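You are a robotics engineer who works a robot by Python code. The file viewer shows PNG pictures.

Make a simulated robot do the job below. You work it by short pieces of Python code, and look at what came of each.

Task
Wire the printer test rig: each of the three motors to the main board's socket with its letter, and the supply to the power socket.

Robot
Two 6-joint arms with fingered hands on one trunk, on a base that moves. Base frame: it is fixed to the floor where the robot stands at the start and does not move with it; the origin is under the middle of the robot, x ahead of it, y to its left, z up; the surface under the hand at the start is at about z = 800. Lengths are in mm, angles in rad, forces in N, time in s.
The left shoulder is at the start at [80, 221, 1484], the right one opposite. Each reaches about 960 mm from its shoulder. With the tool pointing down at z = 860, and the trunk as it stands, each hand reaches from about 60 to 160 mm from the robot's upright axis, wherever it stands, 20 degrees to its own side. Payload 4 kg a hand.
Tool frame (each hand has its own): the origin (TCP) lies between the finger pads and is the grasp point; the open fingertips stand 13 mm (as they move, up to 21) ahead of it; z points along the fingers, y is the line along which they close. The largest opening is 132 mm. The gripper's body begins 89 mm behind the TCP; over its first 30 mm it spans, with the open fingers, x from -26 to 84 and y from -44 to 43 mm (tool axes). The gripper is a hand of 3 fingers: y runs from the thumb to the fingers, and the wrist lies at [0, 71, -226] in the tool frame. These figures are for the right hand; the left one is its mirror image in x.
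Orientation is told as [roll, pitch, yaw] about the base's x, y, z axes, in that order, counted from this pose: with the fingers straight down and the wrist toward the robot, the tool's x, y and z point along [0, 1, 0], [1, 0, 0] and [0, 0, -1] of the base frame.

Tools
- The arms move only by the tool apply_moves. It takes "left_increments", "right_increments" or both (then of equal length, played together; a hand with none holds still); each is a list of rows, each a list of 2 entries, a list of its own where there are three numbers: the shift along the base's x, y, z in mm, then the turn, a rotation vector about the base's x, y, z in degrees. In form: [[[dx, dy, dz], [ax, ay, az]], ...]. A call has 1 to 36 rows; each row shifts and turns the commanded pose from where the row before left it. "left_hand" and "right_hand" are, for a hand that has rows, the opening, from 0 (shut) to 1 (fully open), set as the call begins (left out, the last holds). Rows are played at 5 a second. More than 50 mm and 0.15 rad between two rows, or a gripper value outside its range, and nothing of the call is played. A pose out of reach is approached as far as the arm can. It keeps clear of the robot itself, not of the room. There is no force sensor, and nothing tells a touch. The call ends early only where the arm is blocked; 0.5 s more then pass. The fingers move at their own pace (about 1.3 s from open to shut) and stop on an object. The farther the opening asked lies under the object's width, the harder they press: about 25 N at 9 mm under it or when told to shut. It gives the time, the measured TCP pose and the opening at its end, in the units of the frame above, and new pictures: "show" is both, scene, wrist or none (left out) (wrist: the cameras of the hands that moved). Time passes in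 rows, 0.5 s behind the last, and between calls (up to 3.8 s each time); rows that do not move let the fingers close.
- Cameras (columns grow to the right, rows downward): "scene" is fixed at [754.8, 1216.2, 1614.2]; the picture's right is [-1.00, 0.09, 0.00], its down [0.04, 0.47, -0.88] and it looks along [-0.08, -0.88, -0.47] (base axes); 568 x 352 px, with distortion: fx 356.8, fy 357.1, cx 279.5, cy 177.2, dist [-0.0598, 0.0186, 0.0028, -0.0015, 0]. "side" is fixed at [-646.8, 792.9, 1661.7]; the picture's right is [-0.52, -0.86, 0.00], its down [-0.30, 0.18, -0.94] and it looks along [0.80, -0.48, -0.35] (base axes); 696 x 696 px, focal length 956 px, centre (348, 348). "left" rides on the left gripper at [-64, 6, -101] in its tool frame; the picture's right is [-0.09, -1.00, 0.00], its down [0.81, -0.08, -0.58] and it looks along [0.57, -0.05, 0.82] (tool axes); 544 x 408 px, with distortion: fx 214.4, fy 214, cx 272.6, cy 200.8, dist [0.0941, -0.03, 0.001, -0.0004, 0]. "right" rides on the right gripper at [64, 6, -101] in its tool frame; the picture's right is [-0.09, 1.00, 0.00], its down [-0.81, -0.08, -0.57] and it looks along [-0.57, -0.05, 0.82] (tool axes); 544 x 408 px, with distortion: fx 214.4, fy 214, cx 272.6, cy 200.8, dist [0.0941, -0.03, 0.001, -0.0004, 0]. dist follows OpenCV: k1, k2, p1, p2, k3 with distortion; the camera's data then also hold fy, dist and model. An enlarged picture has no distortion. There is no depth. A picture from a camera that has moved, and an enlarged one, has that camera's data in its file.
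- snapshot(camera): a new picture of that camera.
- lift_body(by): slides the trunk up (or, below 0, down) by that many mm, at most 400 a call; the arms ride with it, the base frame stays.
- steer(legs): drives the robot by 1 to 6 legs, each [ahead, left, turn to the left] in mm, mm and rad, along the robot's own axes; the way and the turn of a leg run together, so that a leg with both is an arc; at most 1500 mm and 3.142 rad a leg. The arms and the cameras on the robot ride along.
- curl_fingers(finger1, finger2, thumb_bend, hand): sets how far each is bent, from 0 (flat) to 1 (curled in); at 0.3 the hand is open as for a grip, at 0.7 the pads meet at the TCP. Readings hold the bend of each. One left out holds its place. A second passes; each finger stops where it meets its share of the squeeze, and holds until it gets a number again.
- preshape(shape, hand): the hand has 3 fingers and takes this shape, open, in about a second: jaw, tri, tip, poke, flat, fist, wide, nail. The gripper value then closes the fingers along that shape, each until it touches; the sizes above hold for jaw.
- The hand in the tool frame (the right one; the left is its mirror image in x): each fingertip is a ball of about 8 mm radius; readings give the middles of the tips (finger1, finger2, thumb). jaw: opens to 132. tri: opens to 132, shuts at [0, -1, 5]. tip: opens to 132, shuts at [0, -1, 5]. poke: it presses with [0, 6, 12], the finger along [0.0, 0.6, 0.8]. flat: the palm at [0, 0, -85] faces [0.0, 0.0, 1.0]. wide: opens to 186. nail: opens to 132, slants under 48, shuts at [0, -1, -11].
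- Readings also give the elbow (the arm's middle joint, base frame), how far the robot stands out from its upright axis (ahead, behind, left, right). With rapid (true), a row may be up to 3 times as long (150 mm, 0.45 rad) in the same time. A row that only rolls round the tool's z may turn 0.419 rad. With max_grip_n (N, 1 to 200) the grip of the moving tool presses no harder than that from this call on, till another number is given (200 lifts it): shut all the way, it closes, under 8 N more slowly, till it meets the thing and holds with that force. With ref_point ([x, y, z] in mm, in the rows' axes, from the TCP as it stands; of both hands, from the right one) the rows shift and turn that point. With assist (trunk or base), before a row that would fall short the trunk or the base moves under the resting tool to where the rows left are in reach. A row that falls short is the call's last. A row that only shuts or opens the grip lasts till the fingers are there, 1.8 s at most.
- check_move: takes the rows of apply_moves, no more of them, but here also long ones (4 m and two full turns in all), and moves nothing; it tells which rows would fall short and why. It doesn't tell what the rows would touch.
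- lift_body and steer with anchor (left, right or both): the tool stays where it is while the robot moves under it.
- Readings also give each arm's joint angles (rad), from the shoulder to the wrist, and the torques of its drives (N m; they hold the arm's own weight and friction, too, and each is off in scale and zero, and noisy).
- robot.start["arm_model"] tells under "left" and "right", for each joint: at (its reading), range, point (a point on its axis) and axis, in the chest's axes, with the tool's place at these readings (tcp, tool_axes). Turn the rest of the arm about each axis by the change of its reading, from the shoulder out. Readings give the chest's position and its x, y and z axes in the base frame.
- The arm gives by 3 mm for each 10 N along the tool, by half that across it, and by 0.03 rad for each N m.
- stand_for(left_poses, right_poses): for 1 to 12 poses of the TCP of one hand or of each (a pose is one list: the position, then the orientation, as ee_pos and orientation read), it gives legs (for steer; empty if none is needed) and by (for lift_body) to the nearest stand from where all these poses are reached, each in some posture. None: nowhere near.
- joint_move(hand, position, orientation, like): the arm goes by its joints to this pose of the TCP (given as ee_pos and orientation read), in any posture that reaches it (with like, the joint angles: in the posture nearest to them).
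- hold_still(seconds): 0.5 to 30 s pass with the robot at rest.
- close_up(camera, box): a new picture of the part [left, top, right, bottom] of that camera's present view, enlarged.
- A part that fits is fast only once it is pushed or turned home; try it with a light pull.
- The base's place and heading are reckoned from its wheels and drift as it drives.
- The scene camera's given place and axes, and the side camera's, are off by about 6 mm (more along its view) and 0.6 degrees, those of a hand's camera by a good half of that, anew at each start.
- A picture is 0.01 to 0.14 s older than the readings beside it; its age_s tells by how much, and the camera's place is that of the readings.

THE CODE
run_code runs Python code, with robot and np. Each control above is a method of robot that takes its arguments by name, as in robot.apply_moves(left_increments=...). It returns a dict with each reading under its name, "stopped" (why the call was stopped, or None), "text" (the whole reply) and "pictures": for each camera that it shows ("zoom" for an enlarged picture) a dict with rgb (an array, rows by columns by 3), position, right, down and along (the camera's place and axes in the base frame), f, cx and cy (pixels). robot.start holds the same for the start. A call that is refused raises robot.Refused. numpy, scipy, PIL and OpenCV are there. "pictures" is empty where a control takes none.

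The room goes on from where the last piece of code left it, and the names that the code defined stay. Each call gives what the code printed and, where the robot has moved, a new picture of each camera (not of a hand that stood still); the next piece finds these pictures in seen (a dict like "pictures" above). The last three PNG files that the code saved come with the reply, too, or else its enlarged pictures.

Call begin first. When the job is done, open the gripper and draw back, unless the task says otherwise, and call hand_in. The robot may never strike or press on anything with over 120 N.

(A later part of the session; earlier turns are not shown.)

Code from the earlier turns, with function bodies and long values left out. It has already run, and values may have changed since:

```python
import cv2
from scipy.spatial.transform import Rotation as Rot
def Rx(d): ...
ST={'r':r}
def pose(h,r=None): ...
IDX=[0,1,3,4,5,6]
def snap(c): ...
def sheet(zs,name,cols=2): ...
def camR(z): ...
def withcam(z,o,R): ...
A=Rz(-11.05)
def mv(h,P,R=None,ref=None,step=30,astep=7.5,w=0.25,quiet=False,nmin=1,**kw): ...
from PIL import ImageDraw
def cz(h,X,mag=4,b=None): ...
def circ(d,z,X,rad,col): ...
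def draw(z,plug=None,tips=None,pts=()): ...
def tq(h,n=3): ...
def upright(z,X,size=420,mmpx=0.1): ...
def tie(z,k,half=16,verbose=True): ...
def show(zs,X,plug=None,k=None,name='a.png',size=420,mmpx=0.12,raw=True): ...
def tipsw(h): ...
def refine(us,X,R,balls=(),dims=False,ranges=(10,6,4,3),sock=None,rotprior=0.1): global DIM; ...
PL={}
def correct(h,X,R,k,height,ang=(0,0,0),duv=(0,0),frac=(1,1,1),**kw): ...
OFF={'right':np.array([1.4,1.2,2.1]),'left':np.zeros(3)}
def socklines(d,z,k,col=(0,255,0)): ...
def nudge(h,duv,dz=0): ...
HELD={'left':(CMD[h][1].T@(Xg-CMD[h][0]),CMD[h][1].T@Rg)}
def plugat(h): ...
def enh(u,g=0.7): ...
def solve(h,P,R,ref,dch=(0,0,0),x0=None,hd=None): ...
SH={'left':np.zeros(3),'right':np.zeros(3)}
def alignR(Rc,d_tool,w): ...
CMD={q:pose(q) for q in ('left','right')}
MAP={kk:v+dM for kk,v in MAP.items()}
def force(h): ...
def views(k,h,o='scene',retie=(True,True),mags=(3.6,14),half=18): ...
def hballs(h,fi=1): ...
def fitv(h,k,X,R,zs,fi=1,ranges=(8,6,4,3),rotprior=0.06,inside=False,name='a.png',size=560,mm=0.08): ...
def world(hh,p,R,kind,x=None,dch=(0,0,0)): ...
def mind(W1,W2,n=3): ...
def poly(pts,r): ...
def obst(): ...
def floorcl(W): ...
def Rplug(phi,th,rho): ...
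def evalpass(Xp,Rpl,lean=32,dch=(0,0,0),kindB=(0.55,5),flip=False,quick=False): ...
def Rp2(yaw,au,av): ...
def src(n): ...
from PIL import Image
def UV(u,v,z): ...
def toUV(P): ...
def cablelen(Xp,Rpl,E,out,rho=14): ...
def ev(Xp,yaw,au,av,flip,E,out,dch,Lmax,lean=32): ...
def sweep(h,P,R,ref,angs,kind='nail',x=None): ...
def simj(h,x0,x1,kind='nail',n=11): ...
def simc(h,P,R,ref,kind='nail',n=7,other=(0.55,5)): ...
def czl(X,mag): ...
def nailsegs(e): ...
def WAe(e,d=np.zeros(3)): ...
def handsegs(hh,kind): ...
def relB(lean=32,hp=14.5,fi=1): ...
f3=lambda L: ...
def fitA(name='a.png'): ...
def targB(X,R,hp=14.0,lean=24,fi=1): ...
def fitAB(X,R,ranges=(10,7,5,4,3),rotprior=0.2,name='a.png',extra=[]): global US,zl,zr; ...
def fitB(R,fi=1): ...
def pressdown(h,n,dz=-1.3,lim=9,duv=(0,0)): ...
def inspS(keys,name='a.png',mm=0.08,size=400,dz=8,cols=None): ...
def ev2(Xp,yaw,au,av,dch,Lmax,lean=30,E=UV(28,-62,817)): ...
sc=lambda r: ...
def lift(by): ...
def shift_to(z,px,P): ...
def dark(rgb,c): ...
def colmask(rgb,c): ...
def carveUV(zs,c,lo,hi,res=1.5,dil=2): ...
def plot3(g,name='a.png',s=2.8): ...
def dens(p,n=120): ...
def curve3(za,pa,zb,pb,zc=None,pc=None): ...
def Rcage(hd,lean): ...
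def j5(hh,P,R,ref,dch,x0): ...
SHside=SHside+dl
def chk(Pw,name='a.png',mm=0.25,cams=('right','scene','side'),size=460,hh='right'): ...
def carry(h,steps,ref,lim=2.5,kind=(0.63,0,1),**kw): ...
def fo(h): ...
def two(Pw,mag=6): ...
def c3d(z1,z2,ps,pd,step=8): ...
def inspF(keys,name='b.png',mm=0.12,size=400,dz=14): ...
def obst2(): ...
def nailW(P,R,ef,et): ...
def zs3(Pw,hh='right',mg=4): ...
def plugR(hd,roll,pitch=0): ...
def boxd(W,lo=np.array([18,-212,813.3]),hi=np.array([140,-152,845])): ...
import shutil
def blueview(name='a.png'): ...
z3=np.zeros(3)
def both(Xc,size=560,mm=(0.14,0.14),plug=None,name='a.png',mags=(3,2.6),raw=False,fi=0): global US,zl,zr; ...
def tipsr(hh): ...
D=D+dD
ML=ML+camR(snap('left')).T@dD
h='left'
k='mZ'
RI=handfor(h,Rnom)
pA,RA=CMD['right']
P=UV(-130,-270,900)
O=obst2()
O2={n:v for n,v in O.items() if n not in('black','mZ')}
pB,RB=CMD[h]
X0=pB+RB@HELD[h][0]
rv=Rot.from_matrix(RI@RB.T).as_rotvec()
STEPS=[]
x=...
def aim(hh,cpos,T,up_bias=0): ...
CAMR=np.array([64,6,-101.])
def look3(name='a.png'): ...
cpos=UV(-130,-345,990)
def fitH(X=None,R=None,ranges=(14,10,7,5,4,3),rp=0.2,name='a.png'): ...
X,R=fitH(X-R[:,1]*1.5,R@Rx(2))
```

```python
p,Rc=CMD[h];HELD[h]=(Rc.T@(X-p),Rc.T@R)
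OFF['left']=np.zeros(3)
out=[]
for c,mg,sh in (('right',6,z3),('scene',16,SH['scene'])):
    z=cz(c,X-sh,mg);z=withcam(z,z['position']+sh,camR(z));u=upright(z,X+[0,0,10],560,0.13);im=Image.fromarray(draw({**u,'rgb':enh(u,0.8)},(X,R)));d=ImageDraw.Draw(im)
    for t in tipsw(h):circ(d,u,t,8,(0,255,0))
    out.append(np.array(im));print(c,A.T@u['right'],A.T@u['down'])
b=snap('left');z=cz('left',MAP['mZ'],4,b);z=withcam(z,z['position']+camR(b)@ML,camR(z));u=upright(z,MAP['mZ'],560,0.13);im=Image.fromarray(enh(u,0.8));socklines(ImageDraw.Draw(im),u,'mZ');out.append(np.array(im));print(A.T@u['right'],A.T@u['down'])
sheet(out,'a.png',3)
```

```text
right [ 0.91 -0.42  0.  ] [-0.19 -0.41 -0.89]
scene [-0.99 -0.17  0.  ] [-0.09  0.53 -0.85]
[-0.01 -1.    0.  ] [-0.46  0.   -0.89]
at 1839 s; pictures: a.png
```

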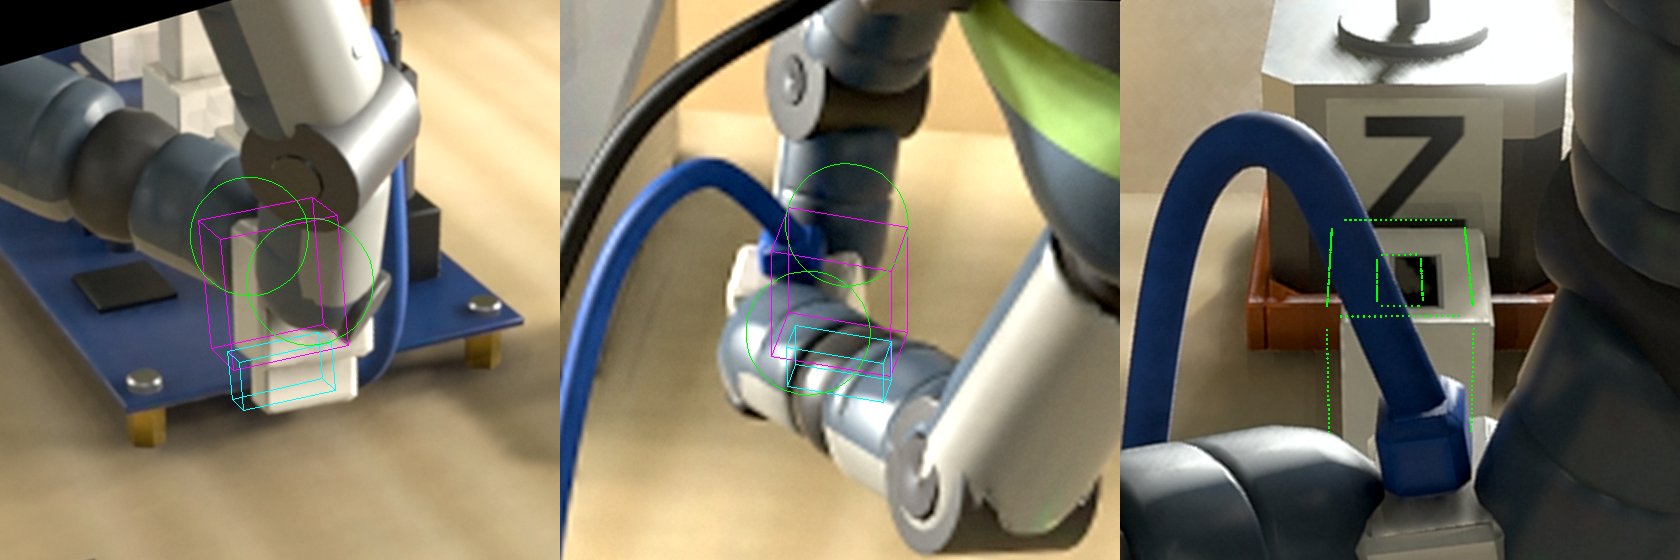

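```python
b=snap('left');o=b['position'];ray=(X-o)/np.linalg.norm(X-o);X=X+ray*2.0
p,Rc=CMD[h];HELD[h]=(Rc.T@(X-p),Rc.T@R);OFF['left']=A@np.array([3,2,-1.])
for Pq,R in STEPS[3:5]: mv(h,Pq-OFF[h],R,ref=HELD[h][0],step=4,astep=2.5,quiet=True)
print(ST['r']['left_fingertips'])
look3()
```

```text
[[-12.3, 11.4, 5.0], [11.1, 102.9, -13.7], [-0.1, -6.2, 0.1]]
at 1843 s; pictures: scene, left, side, a.png, b.png
```

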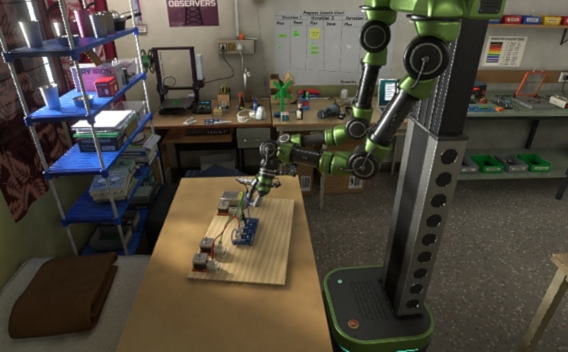

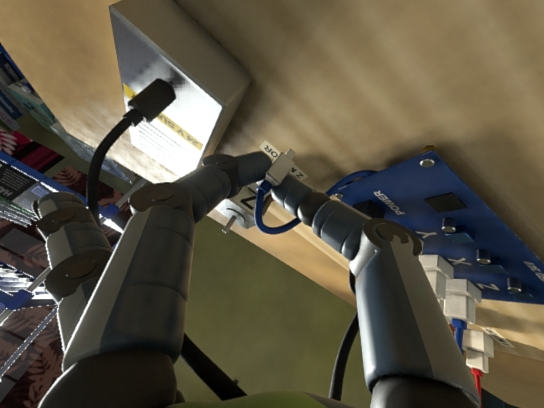

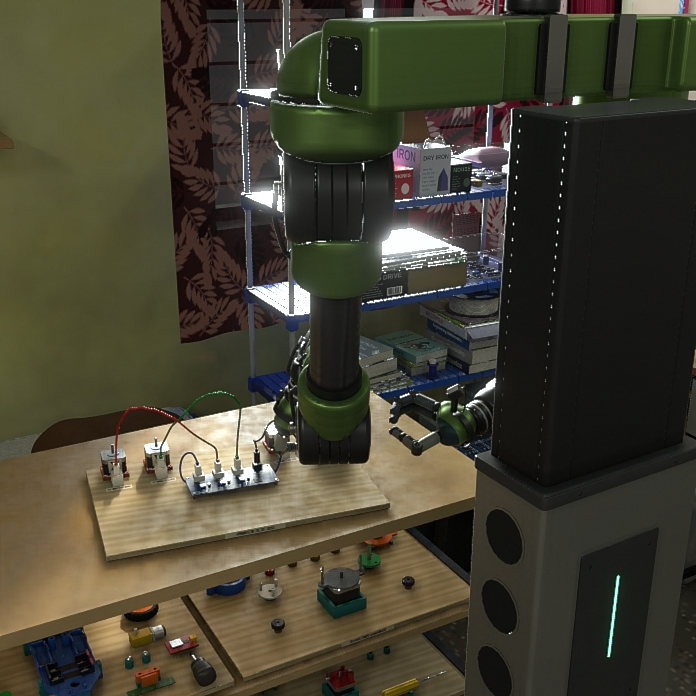

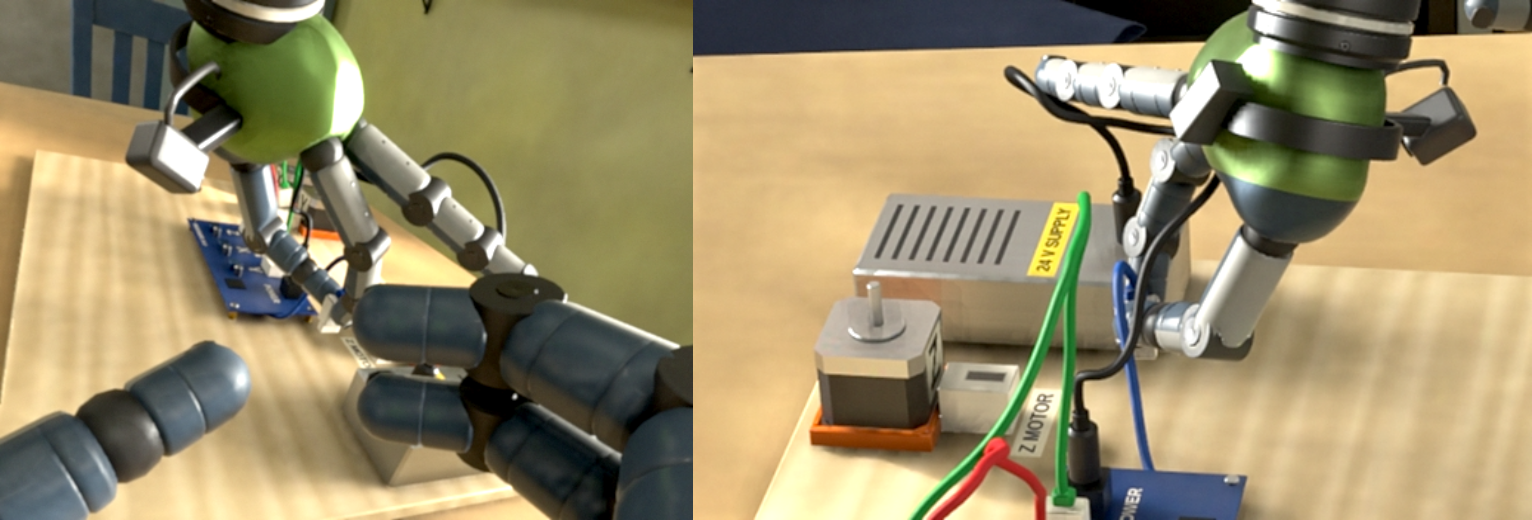

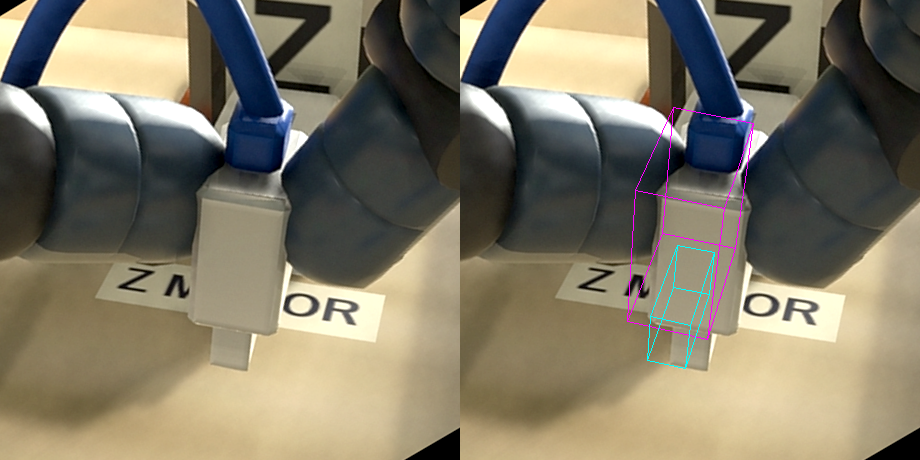

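```python
print(pose(h)[0]-CMD[h][0],Rot.from_matrix(pose(h)[1]@CMD[h][1].T).as_rotvec(degrees=True))
for Pq,R in STEPS[5:7]: mv(h,Pq-OFF[h],R,ref=HELD[h][0],step=4,astep=2.5,quiet=True)
ST['r']=robot.hold_still(seconds=0.5)
print(ST['r']['left_fingertips'],pose(h)[0]-CMD[h][0])
look3()
```

```text
[ 0.73 -0.19 -0.85] [-0.14  0.01  0.04]
[[-12.3, 11.4, 5.0], [11.1, 102.9, -13.7], [-0.1, -6.2, 0.1]] [ 0.86  0.04 -0.21]
at 1847 s; pictures: scene, left, side, a.png, b.png
```

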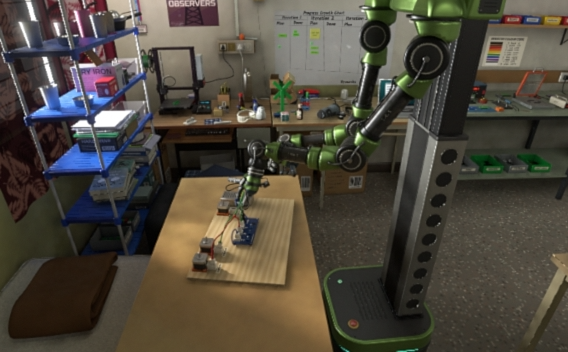

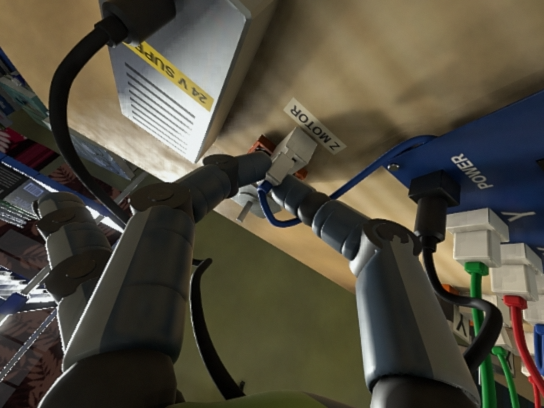

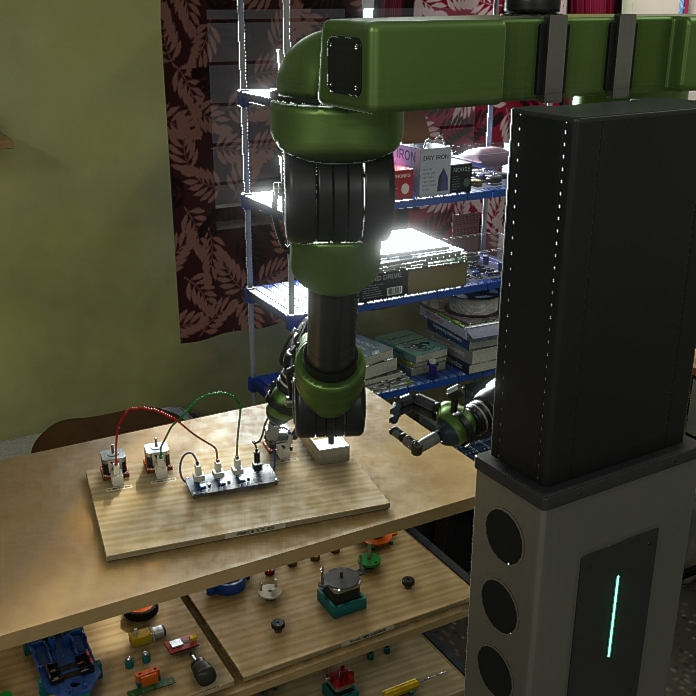

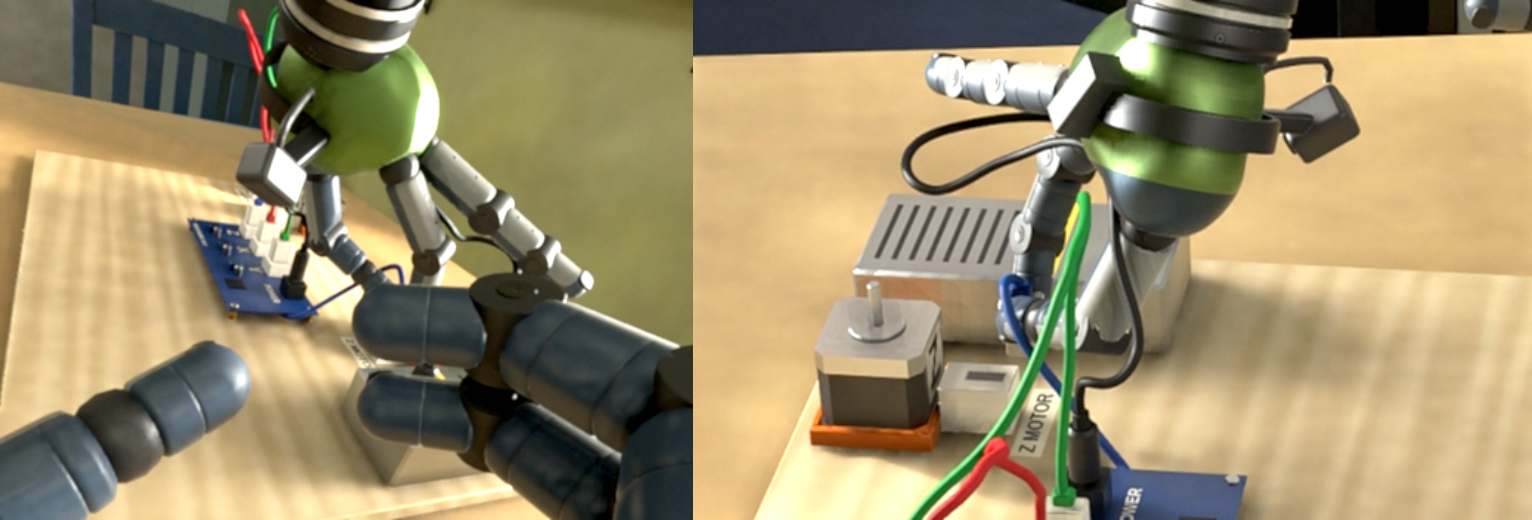

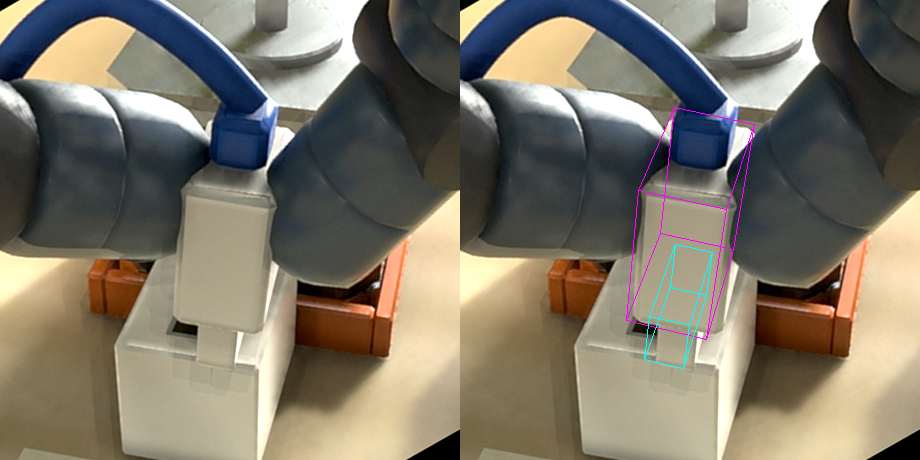

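```python
blueview('b.png')
SH['scene']=np.array([-2.3,12.3,-6.0]);SH['left']=OFF['left']+camR(snap('left'))@ML
zs=views(k,h,retie=(False,True),half=14)
X,R=plugat(h);X=X+OFF[h]
us=show(zs,MAP[k]+A@[-6,-3,8],(X,R),k,size=560,mmpx=0.1,raw=True)
```

```text
tie mZ 0.95 [-0.37 -0.04  0.03]
at 1847 s; pictures: b.png, a.png
```

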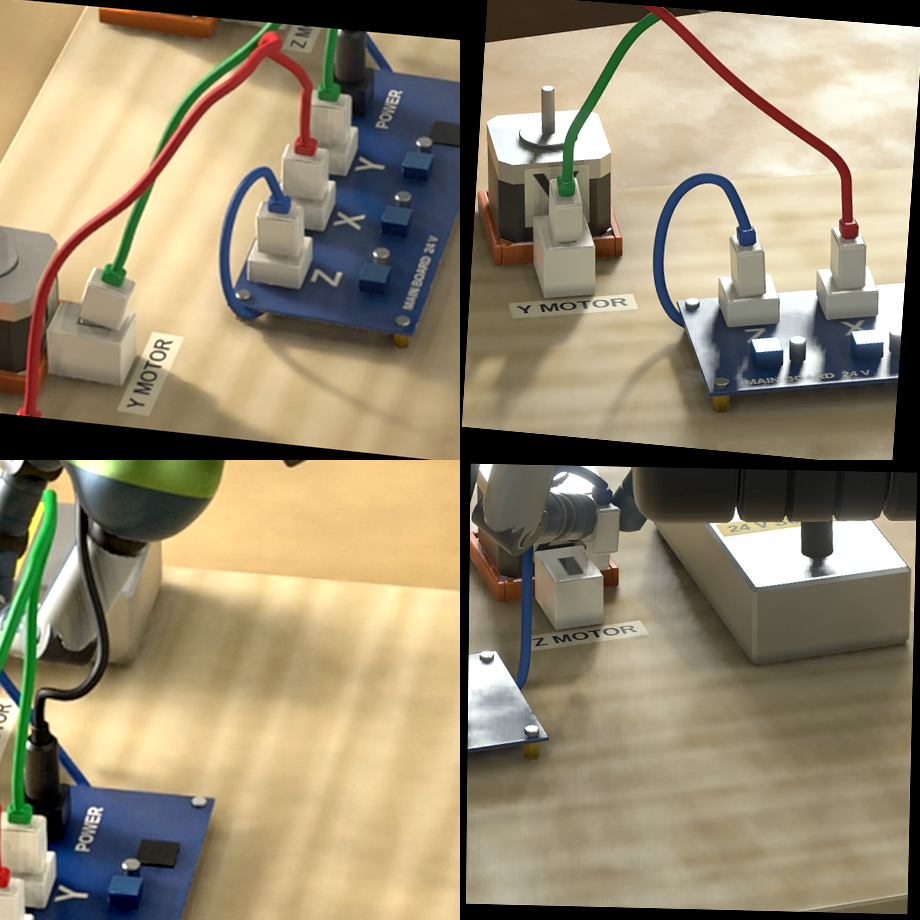

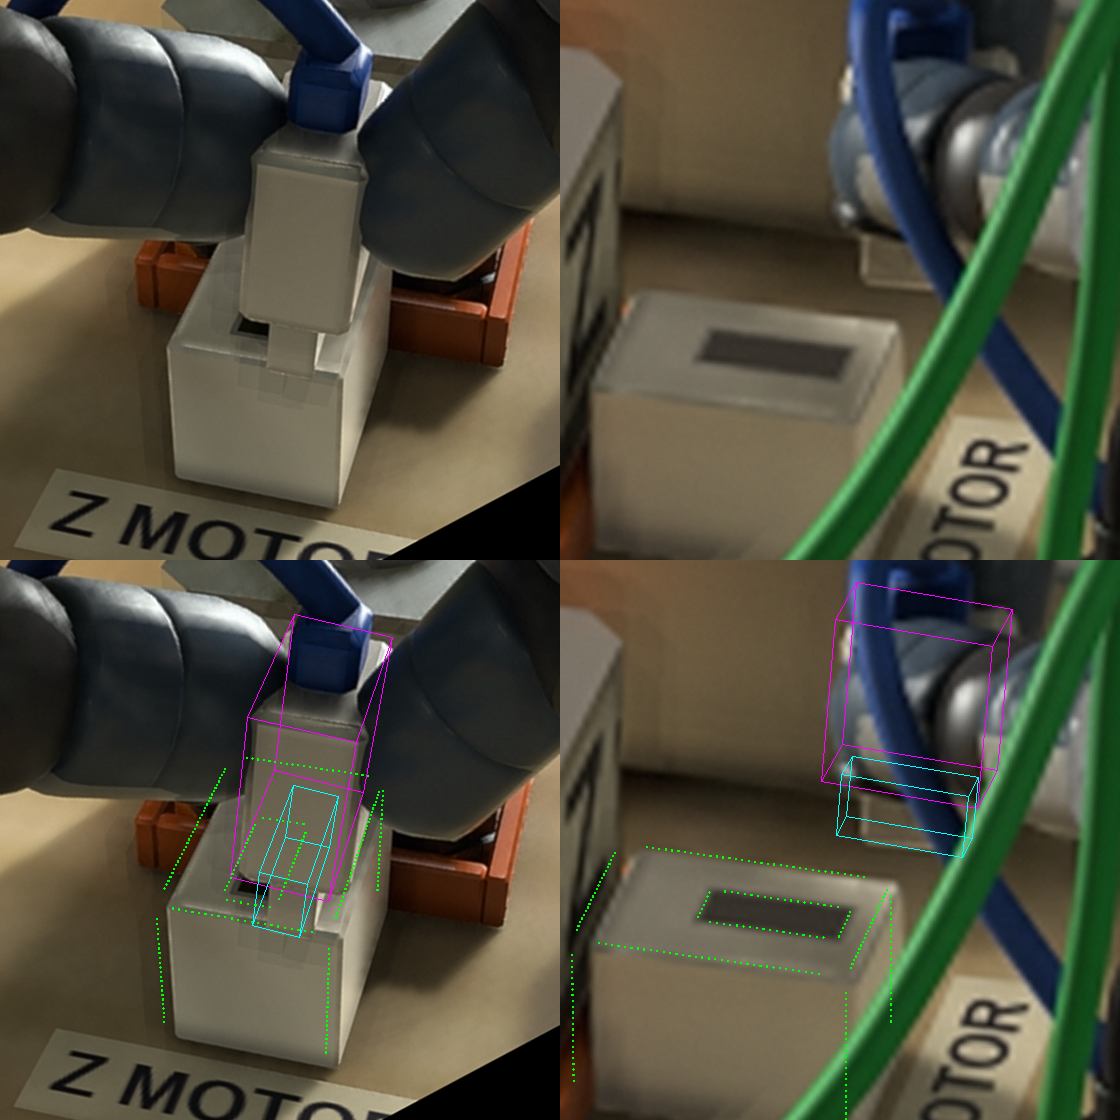

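```python
SH['left']=SH['left']-us[0]['right']*1.2
def sideview(k,retie=False):
    global SHside
    z=cz('side',MAP[k]+[0,0,8]-SHside,24);z=withcam(z,z['position']+SHside,camR(z))
    if retie:
        d=tie(z,k,half=14)['position']-z['position'];SHside=SHside+d;z=withcam(z,z['position']+d,camR(z))
    return z
SHside0=SHside.copy()
zs=views(k,h,retie=(False,False))+[sideview(k,True)]
X,R=fitv(h,k,X+A@[-1.5,-0.5,0],R,zs,fi=0,ranges=(14,10,7,5,4,3),rotprior=0.1,size=520,mm=0.09)
```

```text
tie mZ 0.9 [-0.59 -0.42 -0.69]
edges [90, 38, 107] median res px 0.44 
tip rel slot (u,v,z) [-15.1   -6.08   8.16] angles about u,v,z [ 4.69 -0.34  5.4 ]
at 1847 s; pictures: a.png
```

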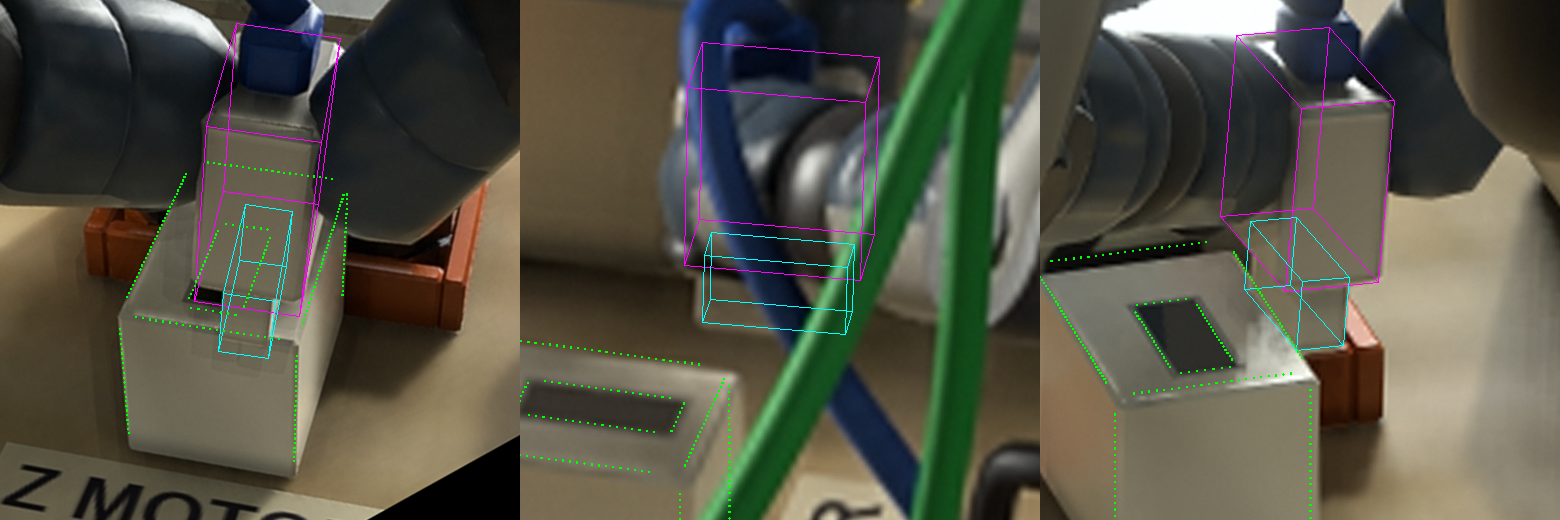

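```python
X=X+A@[0.6,0,0]
p,Rc=CMD[h];HELD[h]=(HELD[h][0],Rc.T@R);OFF[h]=X-(p+Rc@HELD[h][0]);print(A.T@OFF[h])
PL['t0']=tq(h,2)
correct(h,X,R,k,4.8,ang=(2.5,0,0),step=2.5,astep=1.5)
print(force(h),ST['r']['left_fingertips'])
zs=views(k,h,retie=(False,False))+[sideview(k)]
X,R=fitv(h,k,PL['X'],PL['R'],zs,fi=0,ranges=(12,9,7,5,4,3),rotprior=0.1,size=520,mm=0.09)
shutil.copy('a.png','c.png');look3();shutil.copy('c.png','b.png')
```

```text
[ 0.83  1.99 -0.31]
left pinch [832.57  35.71 859.55] read-cmd [-1.43 -1.62 -0.25] q [-0.419, 0.421, 0.0, 1.122, -0.45, -1.442, -0.714]
[-0.11  0.16 -0.13] [[-11.3, 12.2, 5.1], [11.1, 102.9, -13.7], [-0.1, -6.2, 0.1]]
edges [92, 37, 94] median res px 0.56 
tip rel slot (u,v,z) [-0.3  -1.3   4.56] angles about u,v,z [1.68 1.95 1.28]
at 1851 s; pictures: scene, left, side, c.png, a.png, b.png
```

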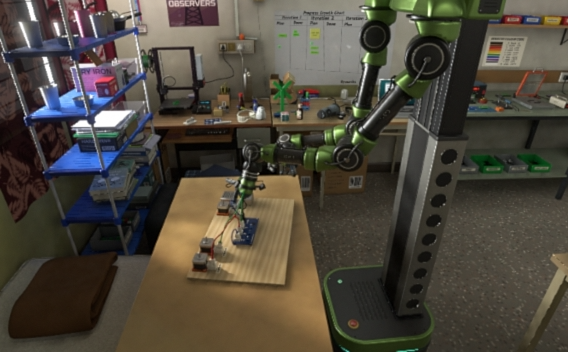

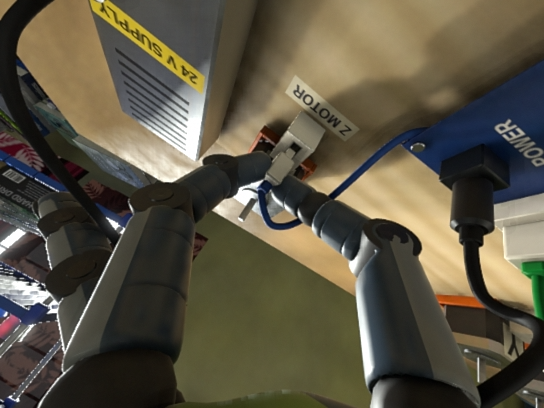

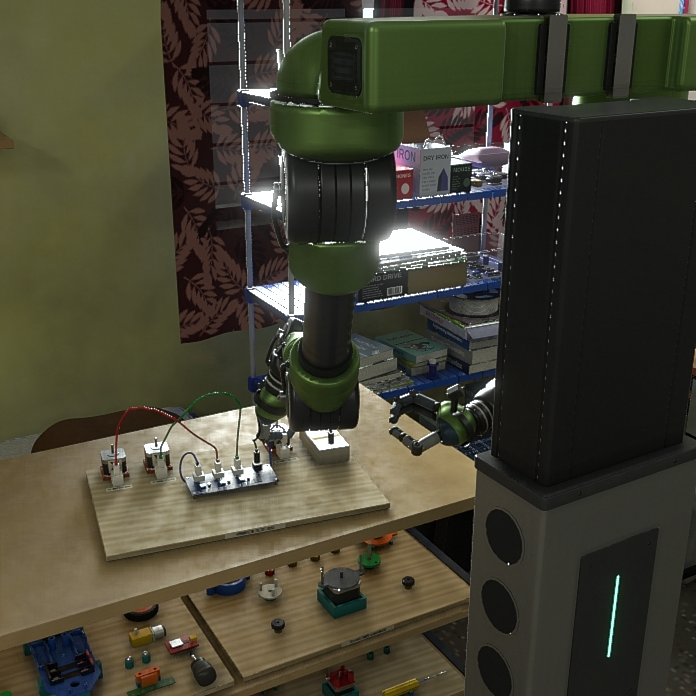

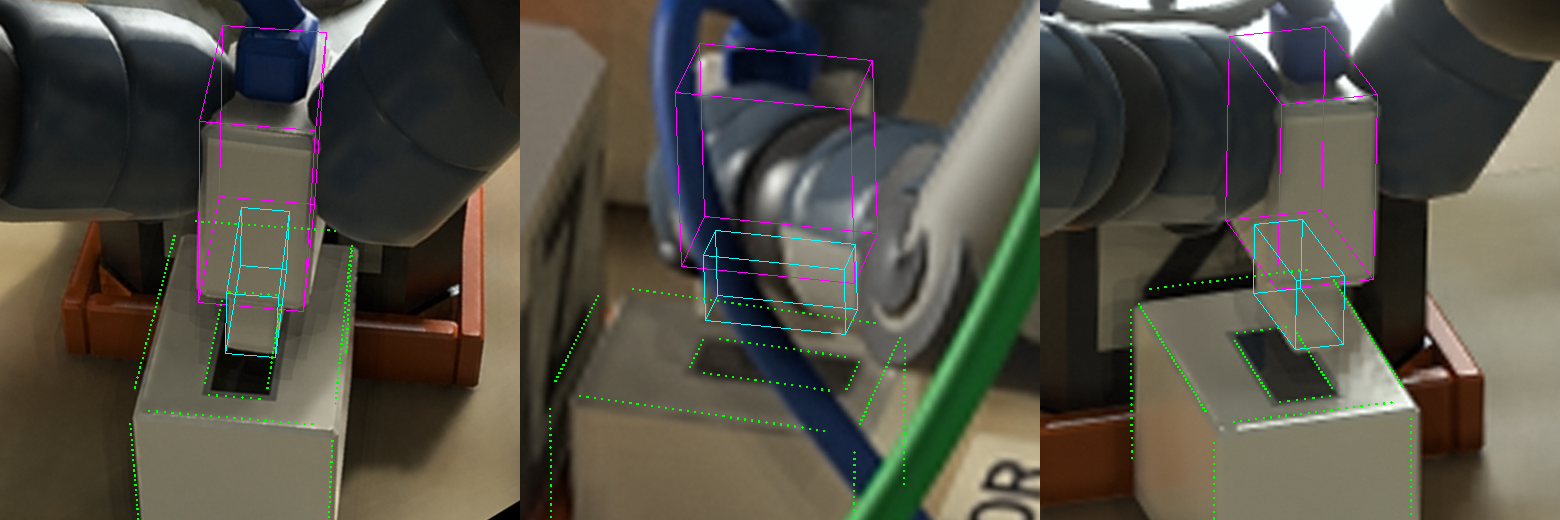

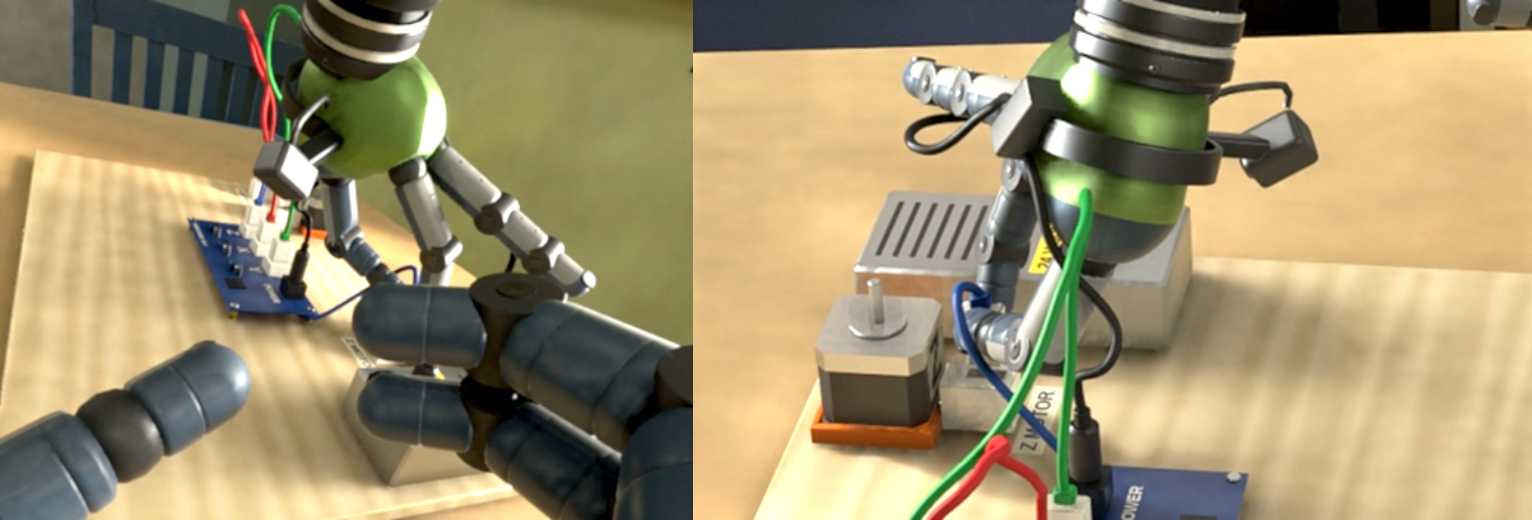

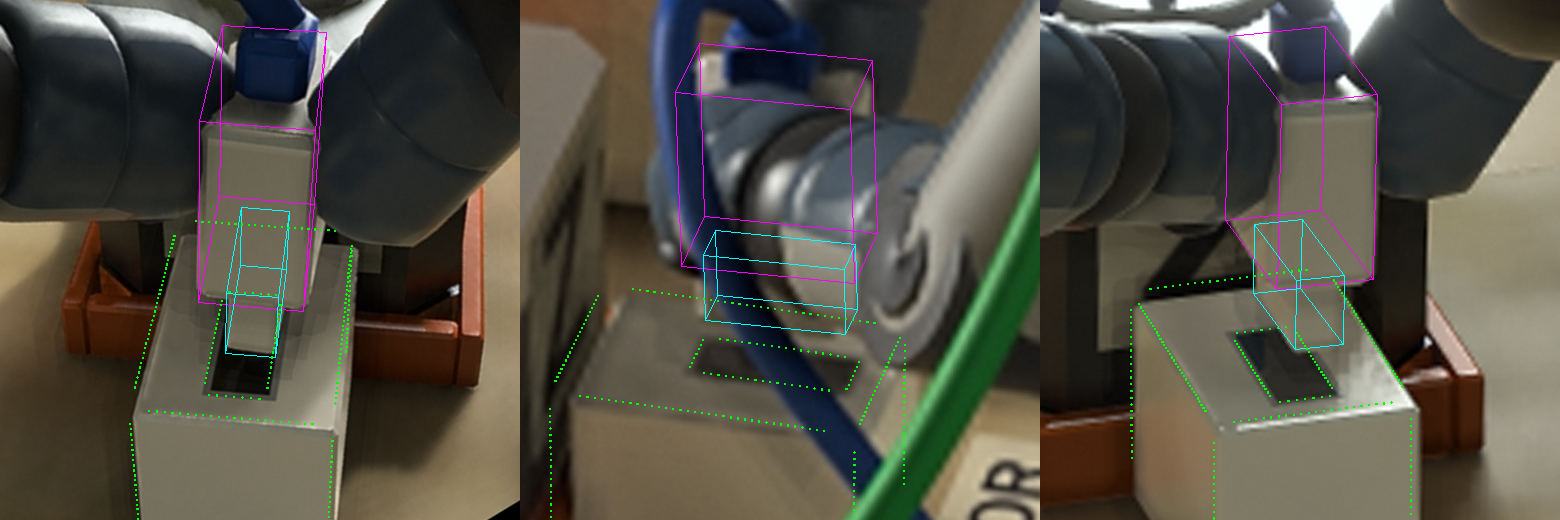

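```python
SH['left']=SH['left']-PL['us'][0]['right']*0.45+PL['us'][0]['down']*(-0.3)
p,Rc=CMD[h];HELD[h]=(HELD[h][0],Rc.T@R);OFF[h]=X-(p+Rc@HELD[h][0]);print(A.T@OFF[h])
correct(h,X,R,k,1.3,ang=(1.5,0,0),duv=(0,-0.2),frac=(1,0.7,0.7),step=1.5,astep=1.0)
print(force(h),ST['r']['left_fingertips'])
zs=views(k,h,retie=(False,False))+[sideview(k)]
X,R=fitv(h,k,PL['X'],PL['R'],zs,fi=0,ranges=(10,7,5,4,3),rotprior=0.1,size=520,mm=0.07)
sheet([enh(upright(z,MAP[k]+[0,0,3],520,0.06),0.8) for z in zs],'b.png',3)
```

```text
[ 0.76  0.78 -0.55]
left pinch [832.67  36.73 856.49] read-cmd [ 0.11 -1.07  0.28] q [-0.415, 0.403, 0.0, 1.134, -0.452, -1.408, -0.717]
[ 0.8  -0.06  1.41] [[-11.3, 12.2, 5.1], [11.1, 102.9, -13.7], [0.0, -5.6, 1.0]]
edges [86, 32, 95] median res px 0.39 
tip rel slot (u,v,z) [-1.28  0.44  1.96] angles about u,v,z [ 3.11  0.27 -2.85]
at 1853 s; pictures: scene, side, a.png, b.png
```

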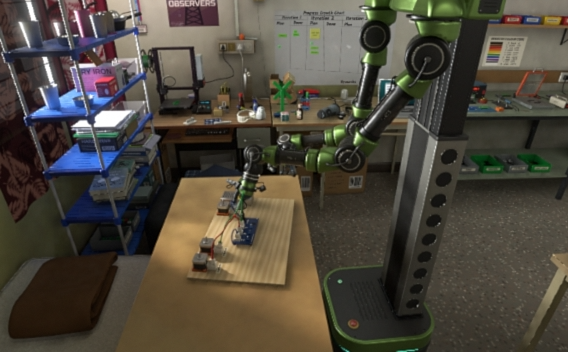

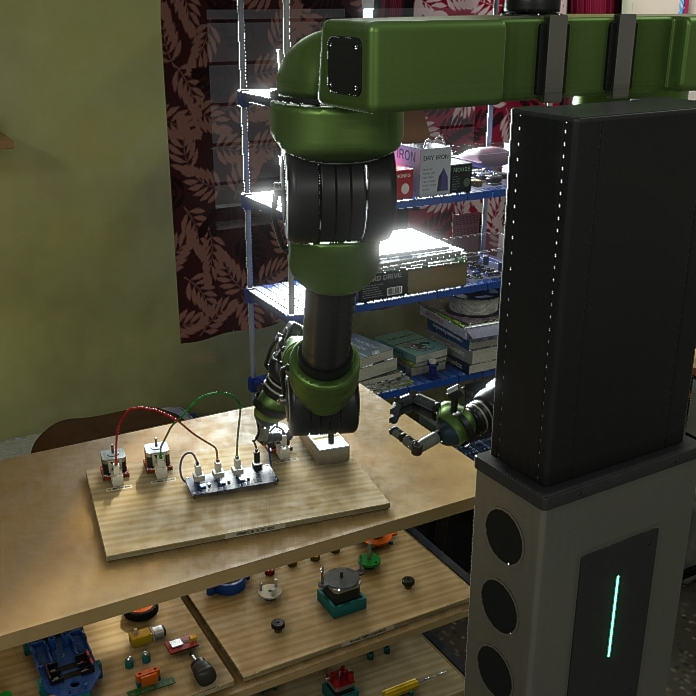

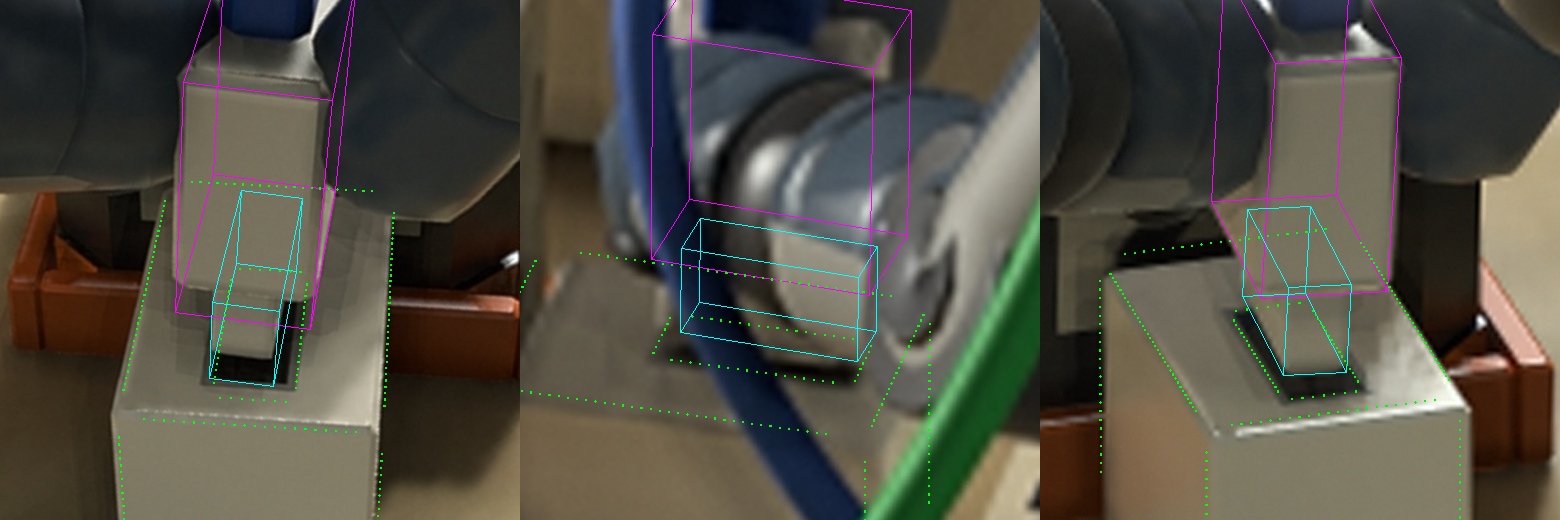

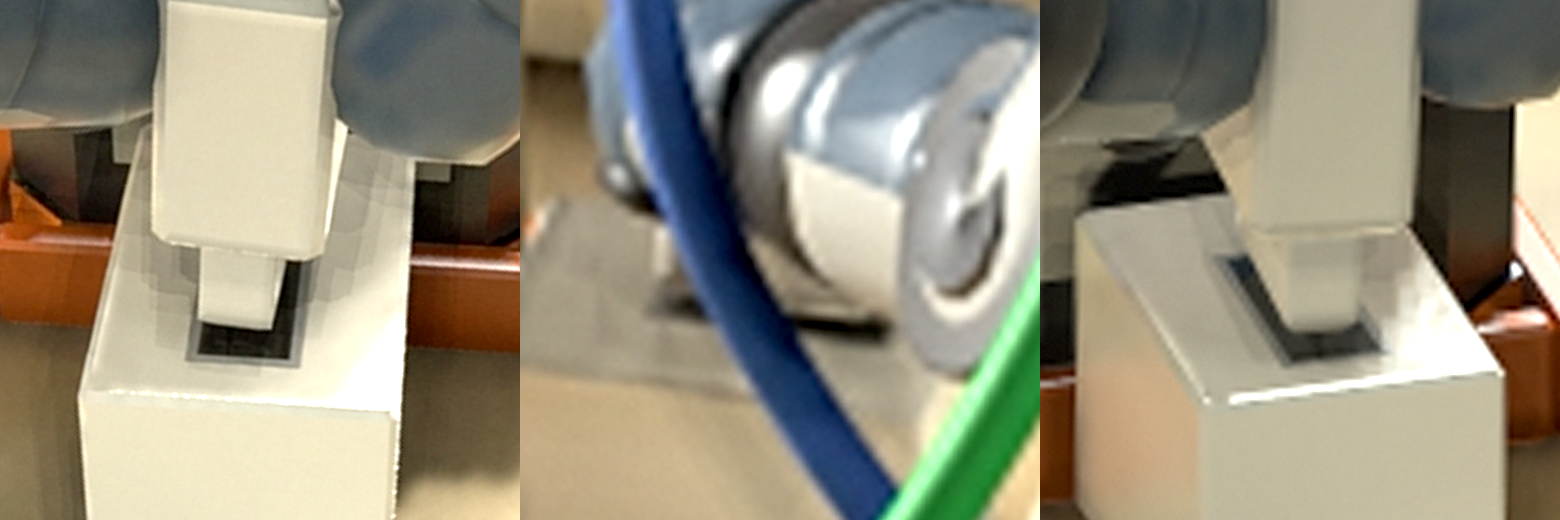

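```python
PL['t0']=tq(h,2)
nudge(h,(-0.3,-0.4),0)
pressdown(h,4,dz=-1.0,lim=5)
def three(k,name='a.png',mm=0.06,dz=4,size=520):
    zs=views(k,h,retie=(False,False))+[sideview(k)]
    sheet([enh(upright(z,MAP[k]+[0,0,dz],size,mm),0.8) for z in zs],name,3);return zs
zs=three(k);print(ST['r']['left_fingertips'])
```

```text
nudge (-0.3, -0.4) 0 read-cmd [ 0.58 -0.45  0.49] F [ 0.07  0.16 -0.15]
nudge (0, 0) -1.0 read-cmd [ 0.58 -0.45  1.38] F [-1.1  -0.11  1.59]
nudge (0, 0) -1.0 read-cmd [ 0.32 -0.69  1.19] F [-0.65  0.38  1.48]
nudge (0, 0) -1.0 read-cmd [-1.09 -0.27  0.38] F [-0.09  0.03  2.74]
nudge (0, 0) -1.0 read-cmd [-0.34 -0.44  0.09] F [-0.85 -0.39  4.36]
[[-11.9, 11.6, 5.3], [11.1, 102.9, -13.7], [0.0, -5.6, 1.0]]
at 1856 s; pictures: scene, side, a.png
```

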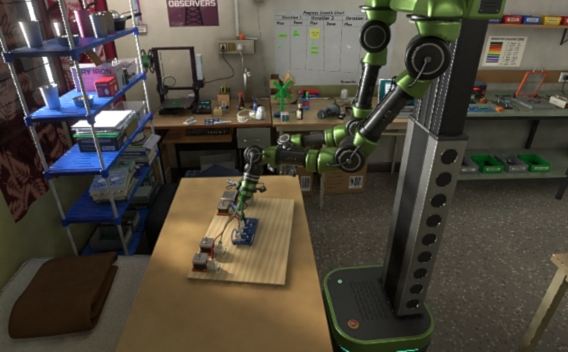

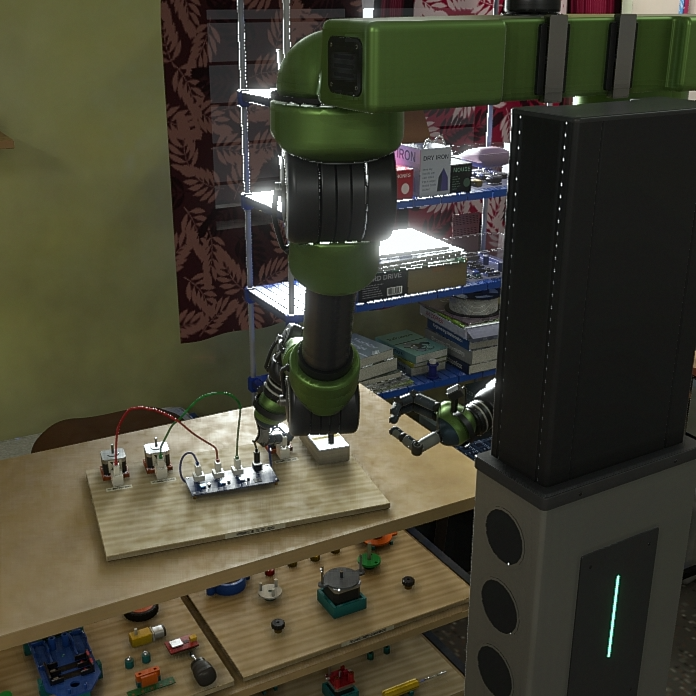

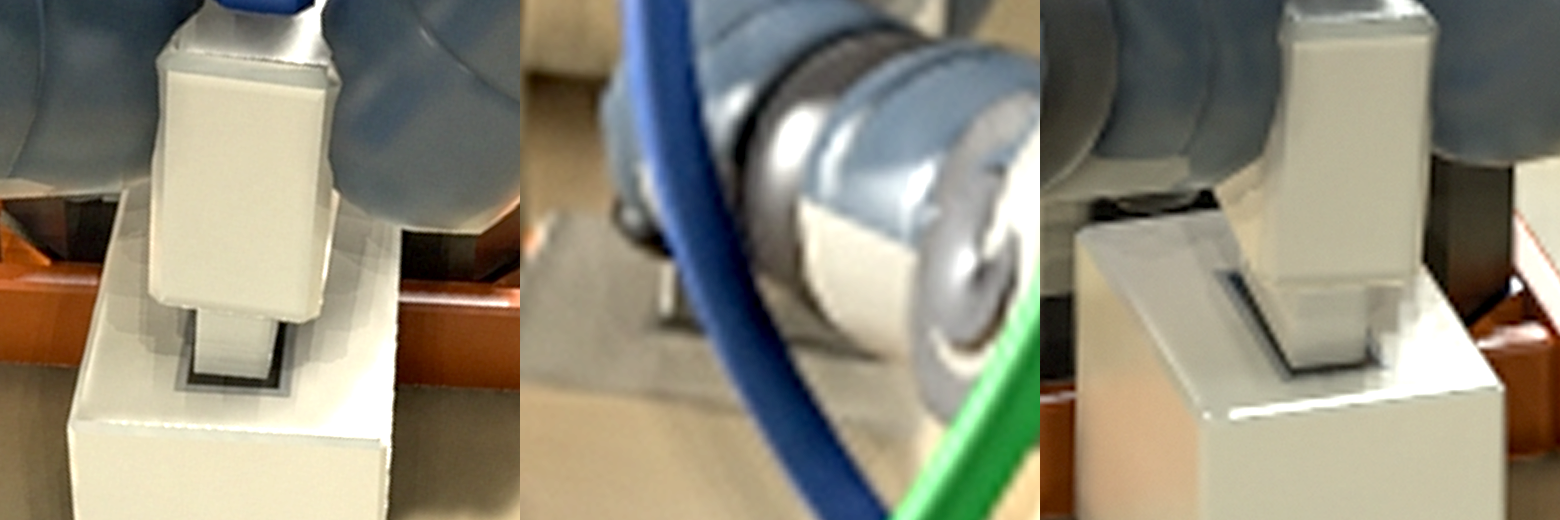

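```python
pressdown(h,5,dz=-1.2,lim=10)
zs=three(k);print(ST['r']['left_fingertips'])
```

```text
nudge (0, 0) -1.2 read-cmd [-1.77  0.61  1.09] F [-0.97  0.04  5.78]
nudge (0, 0) -1.2 read-cmd [-1.71  0.83  2.  ] F [-1.22 -0.27  6.15]
nudge (0, 0) -1.2 read-cmd [-0.73  0.    2.9 ] F [-2.17 -0.44  8.57]
nudge (0, 0) -1.2 read-cmd [-0.88  0.28  3.6 ] F [-2.33 -0.14  9.79]
nudge (0, 0) -1.2 read-cmd [ 0.01 -1.18  2.4 ] F [-0.52 -2.75  6.72]
[[-11.4, 7.2, 2.5], [11.1, 102.9, -13.7], [0.0, -12.9, 6.8]]
at 1859 s; pictures: scene, left, side, a.png
```

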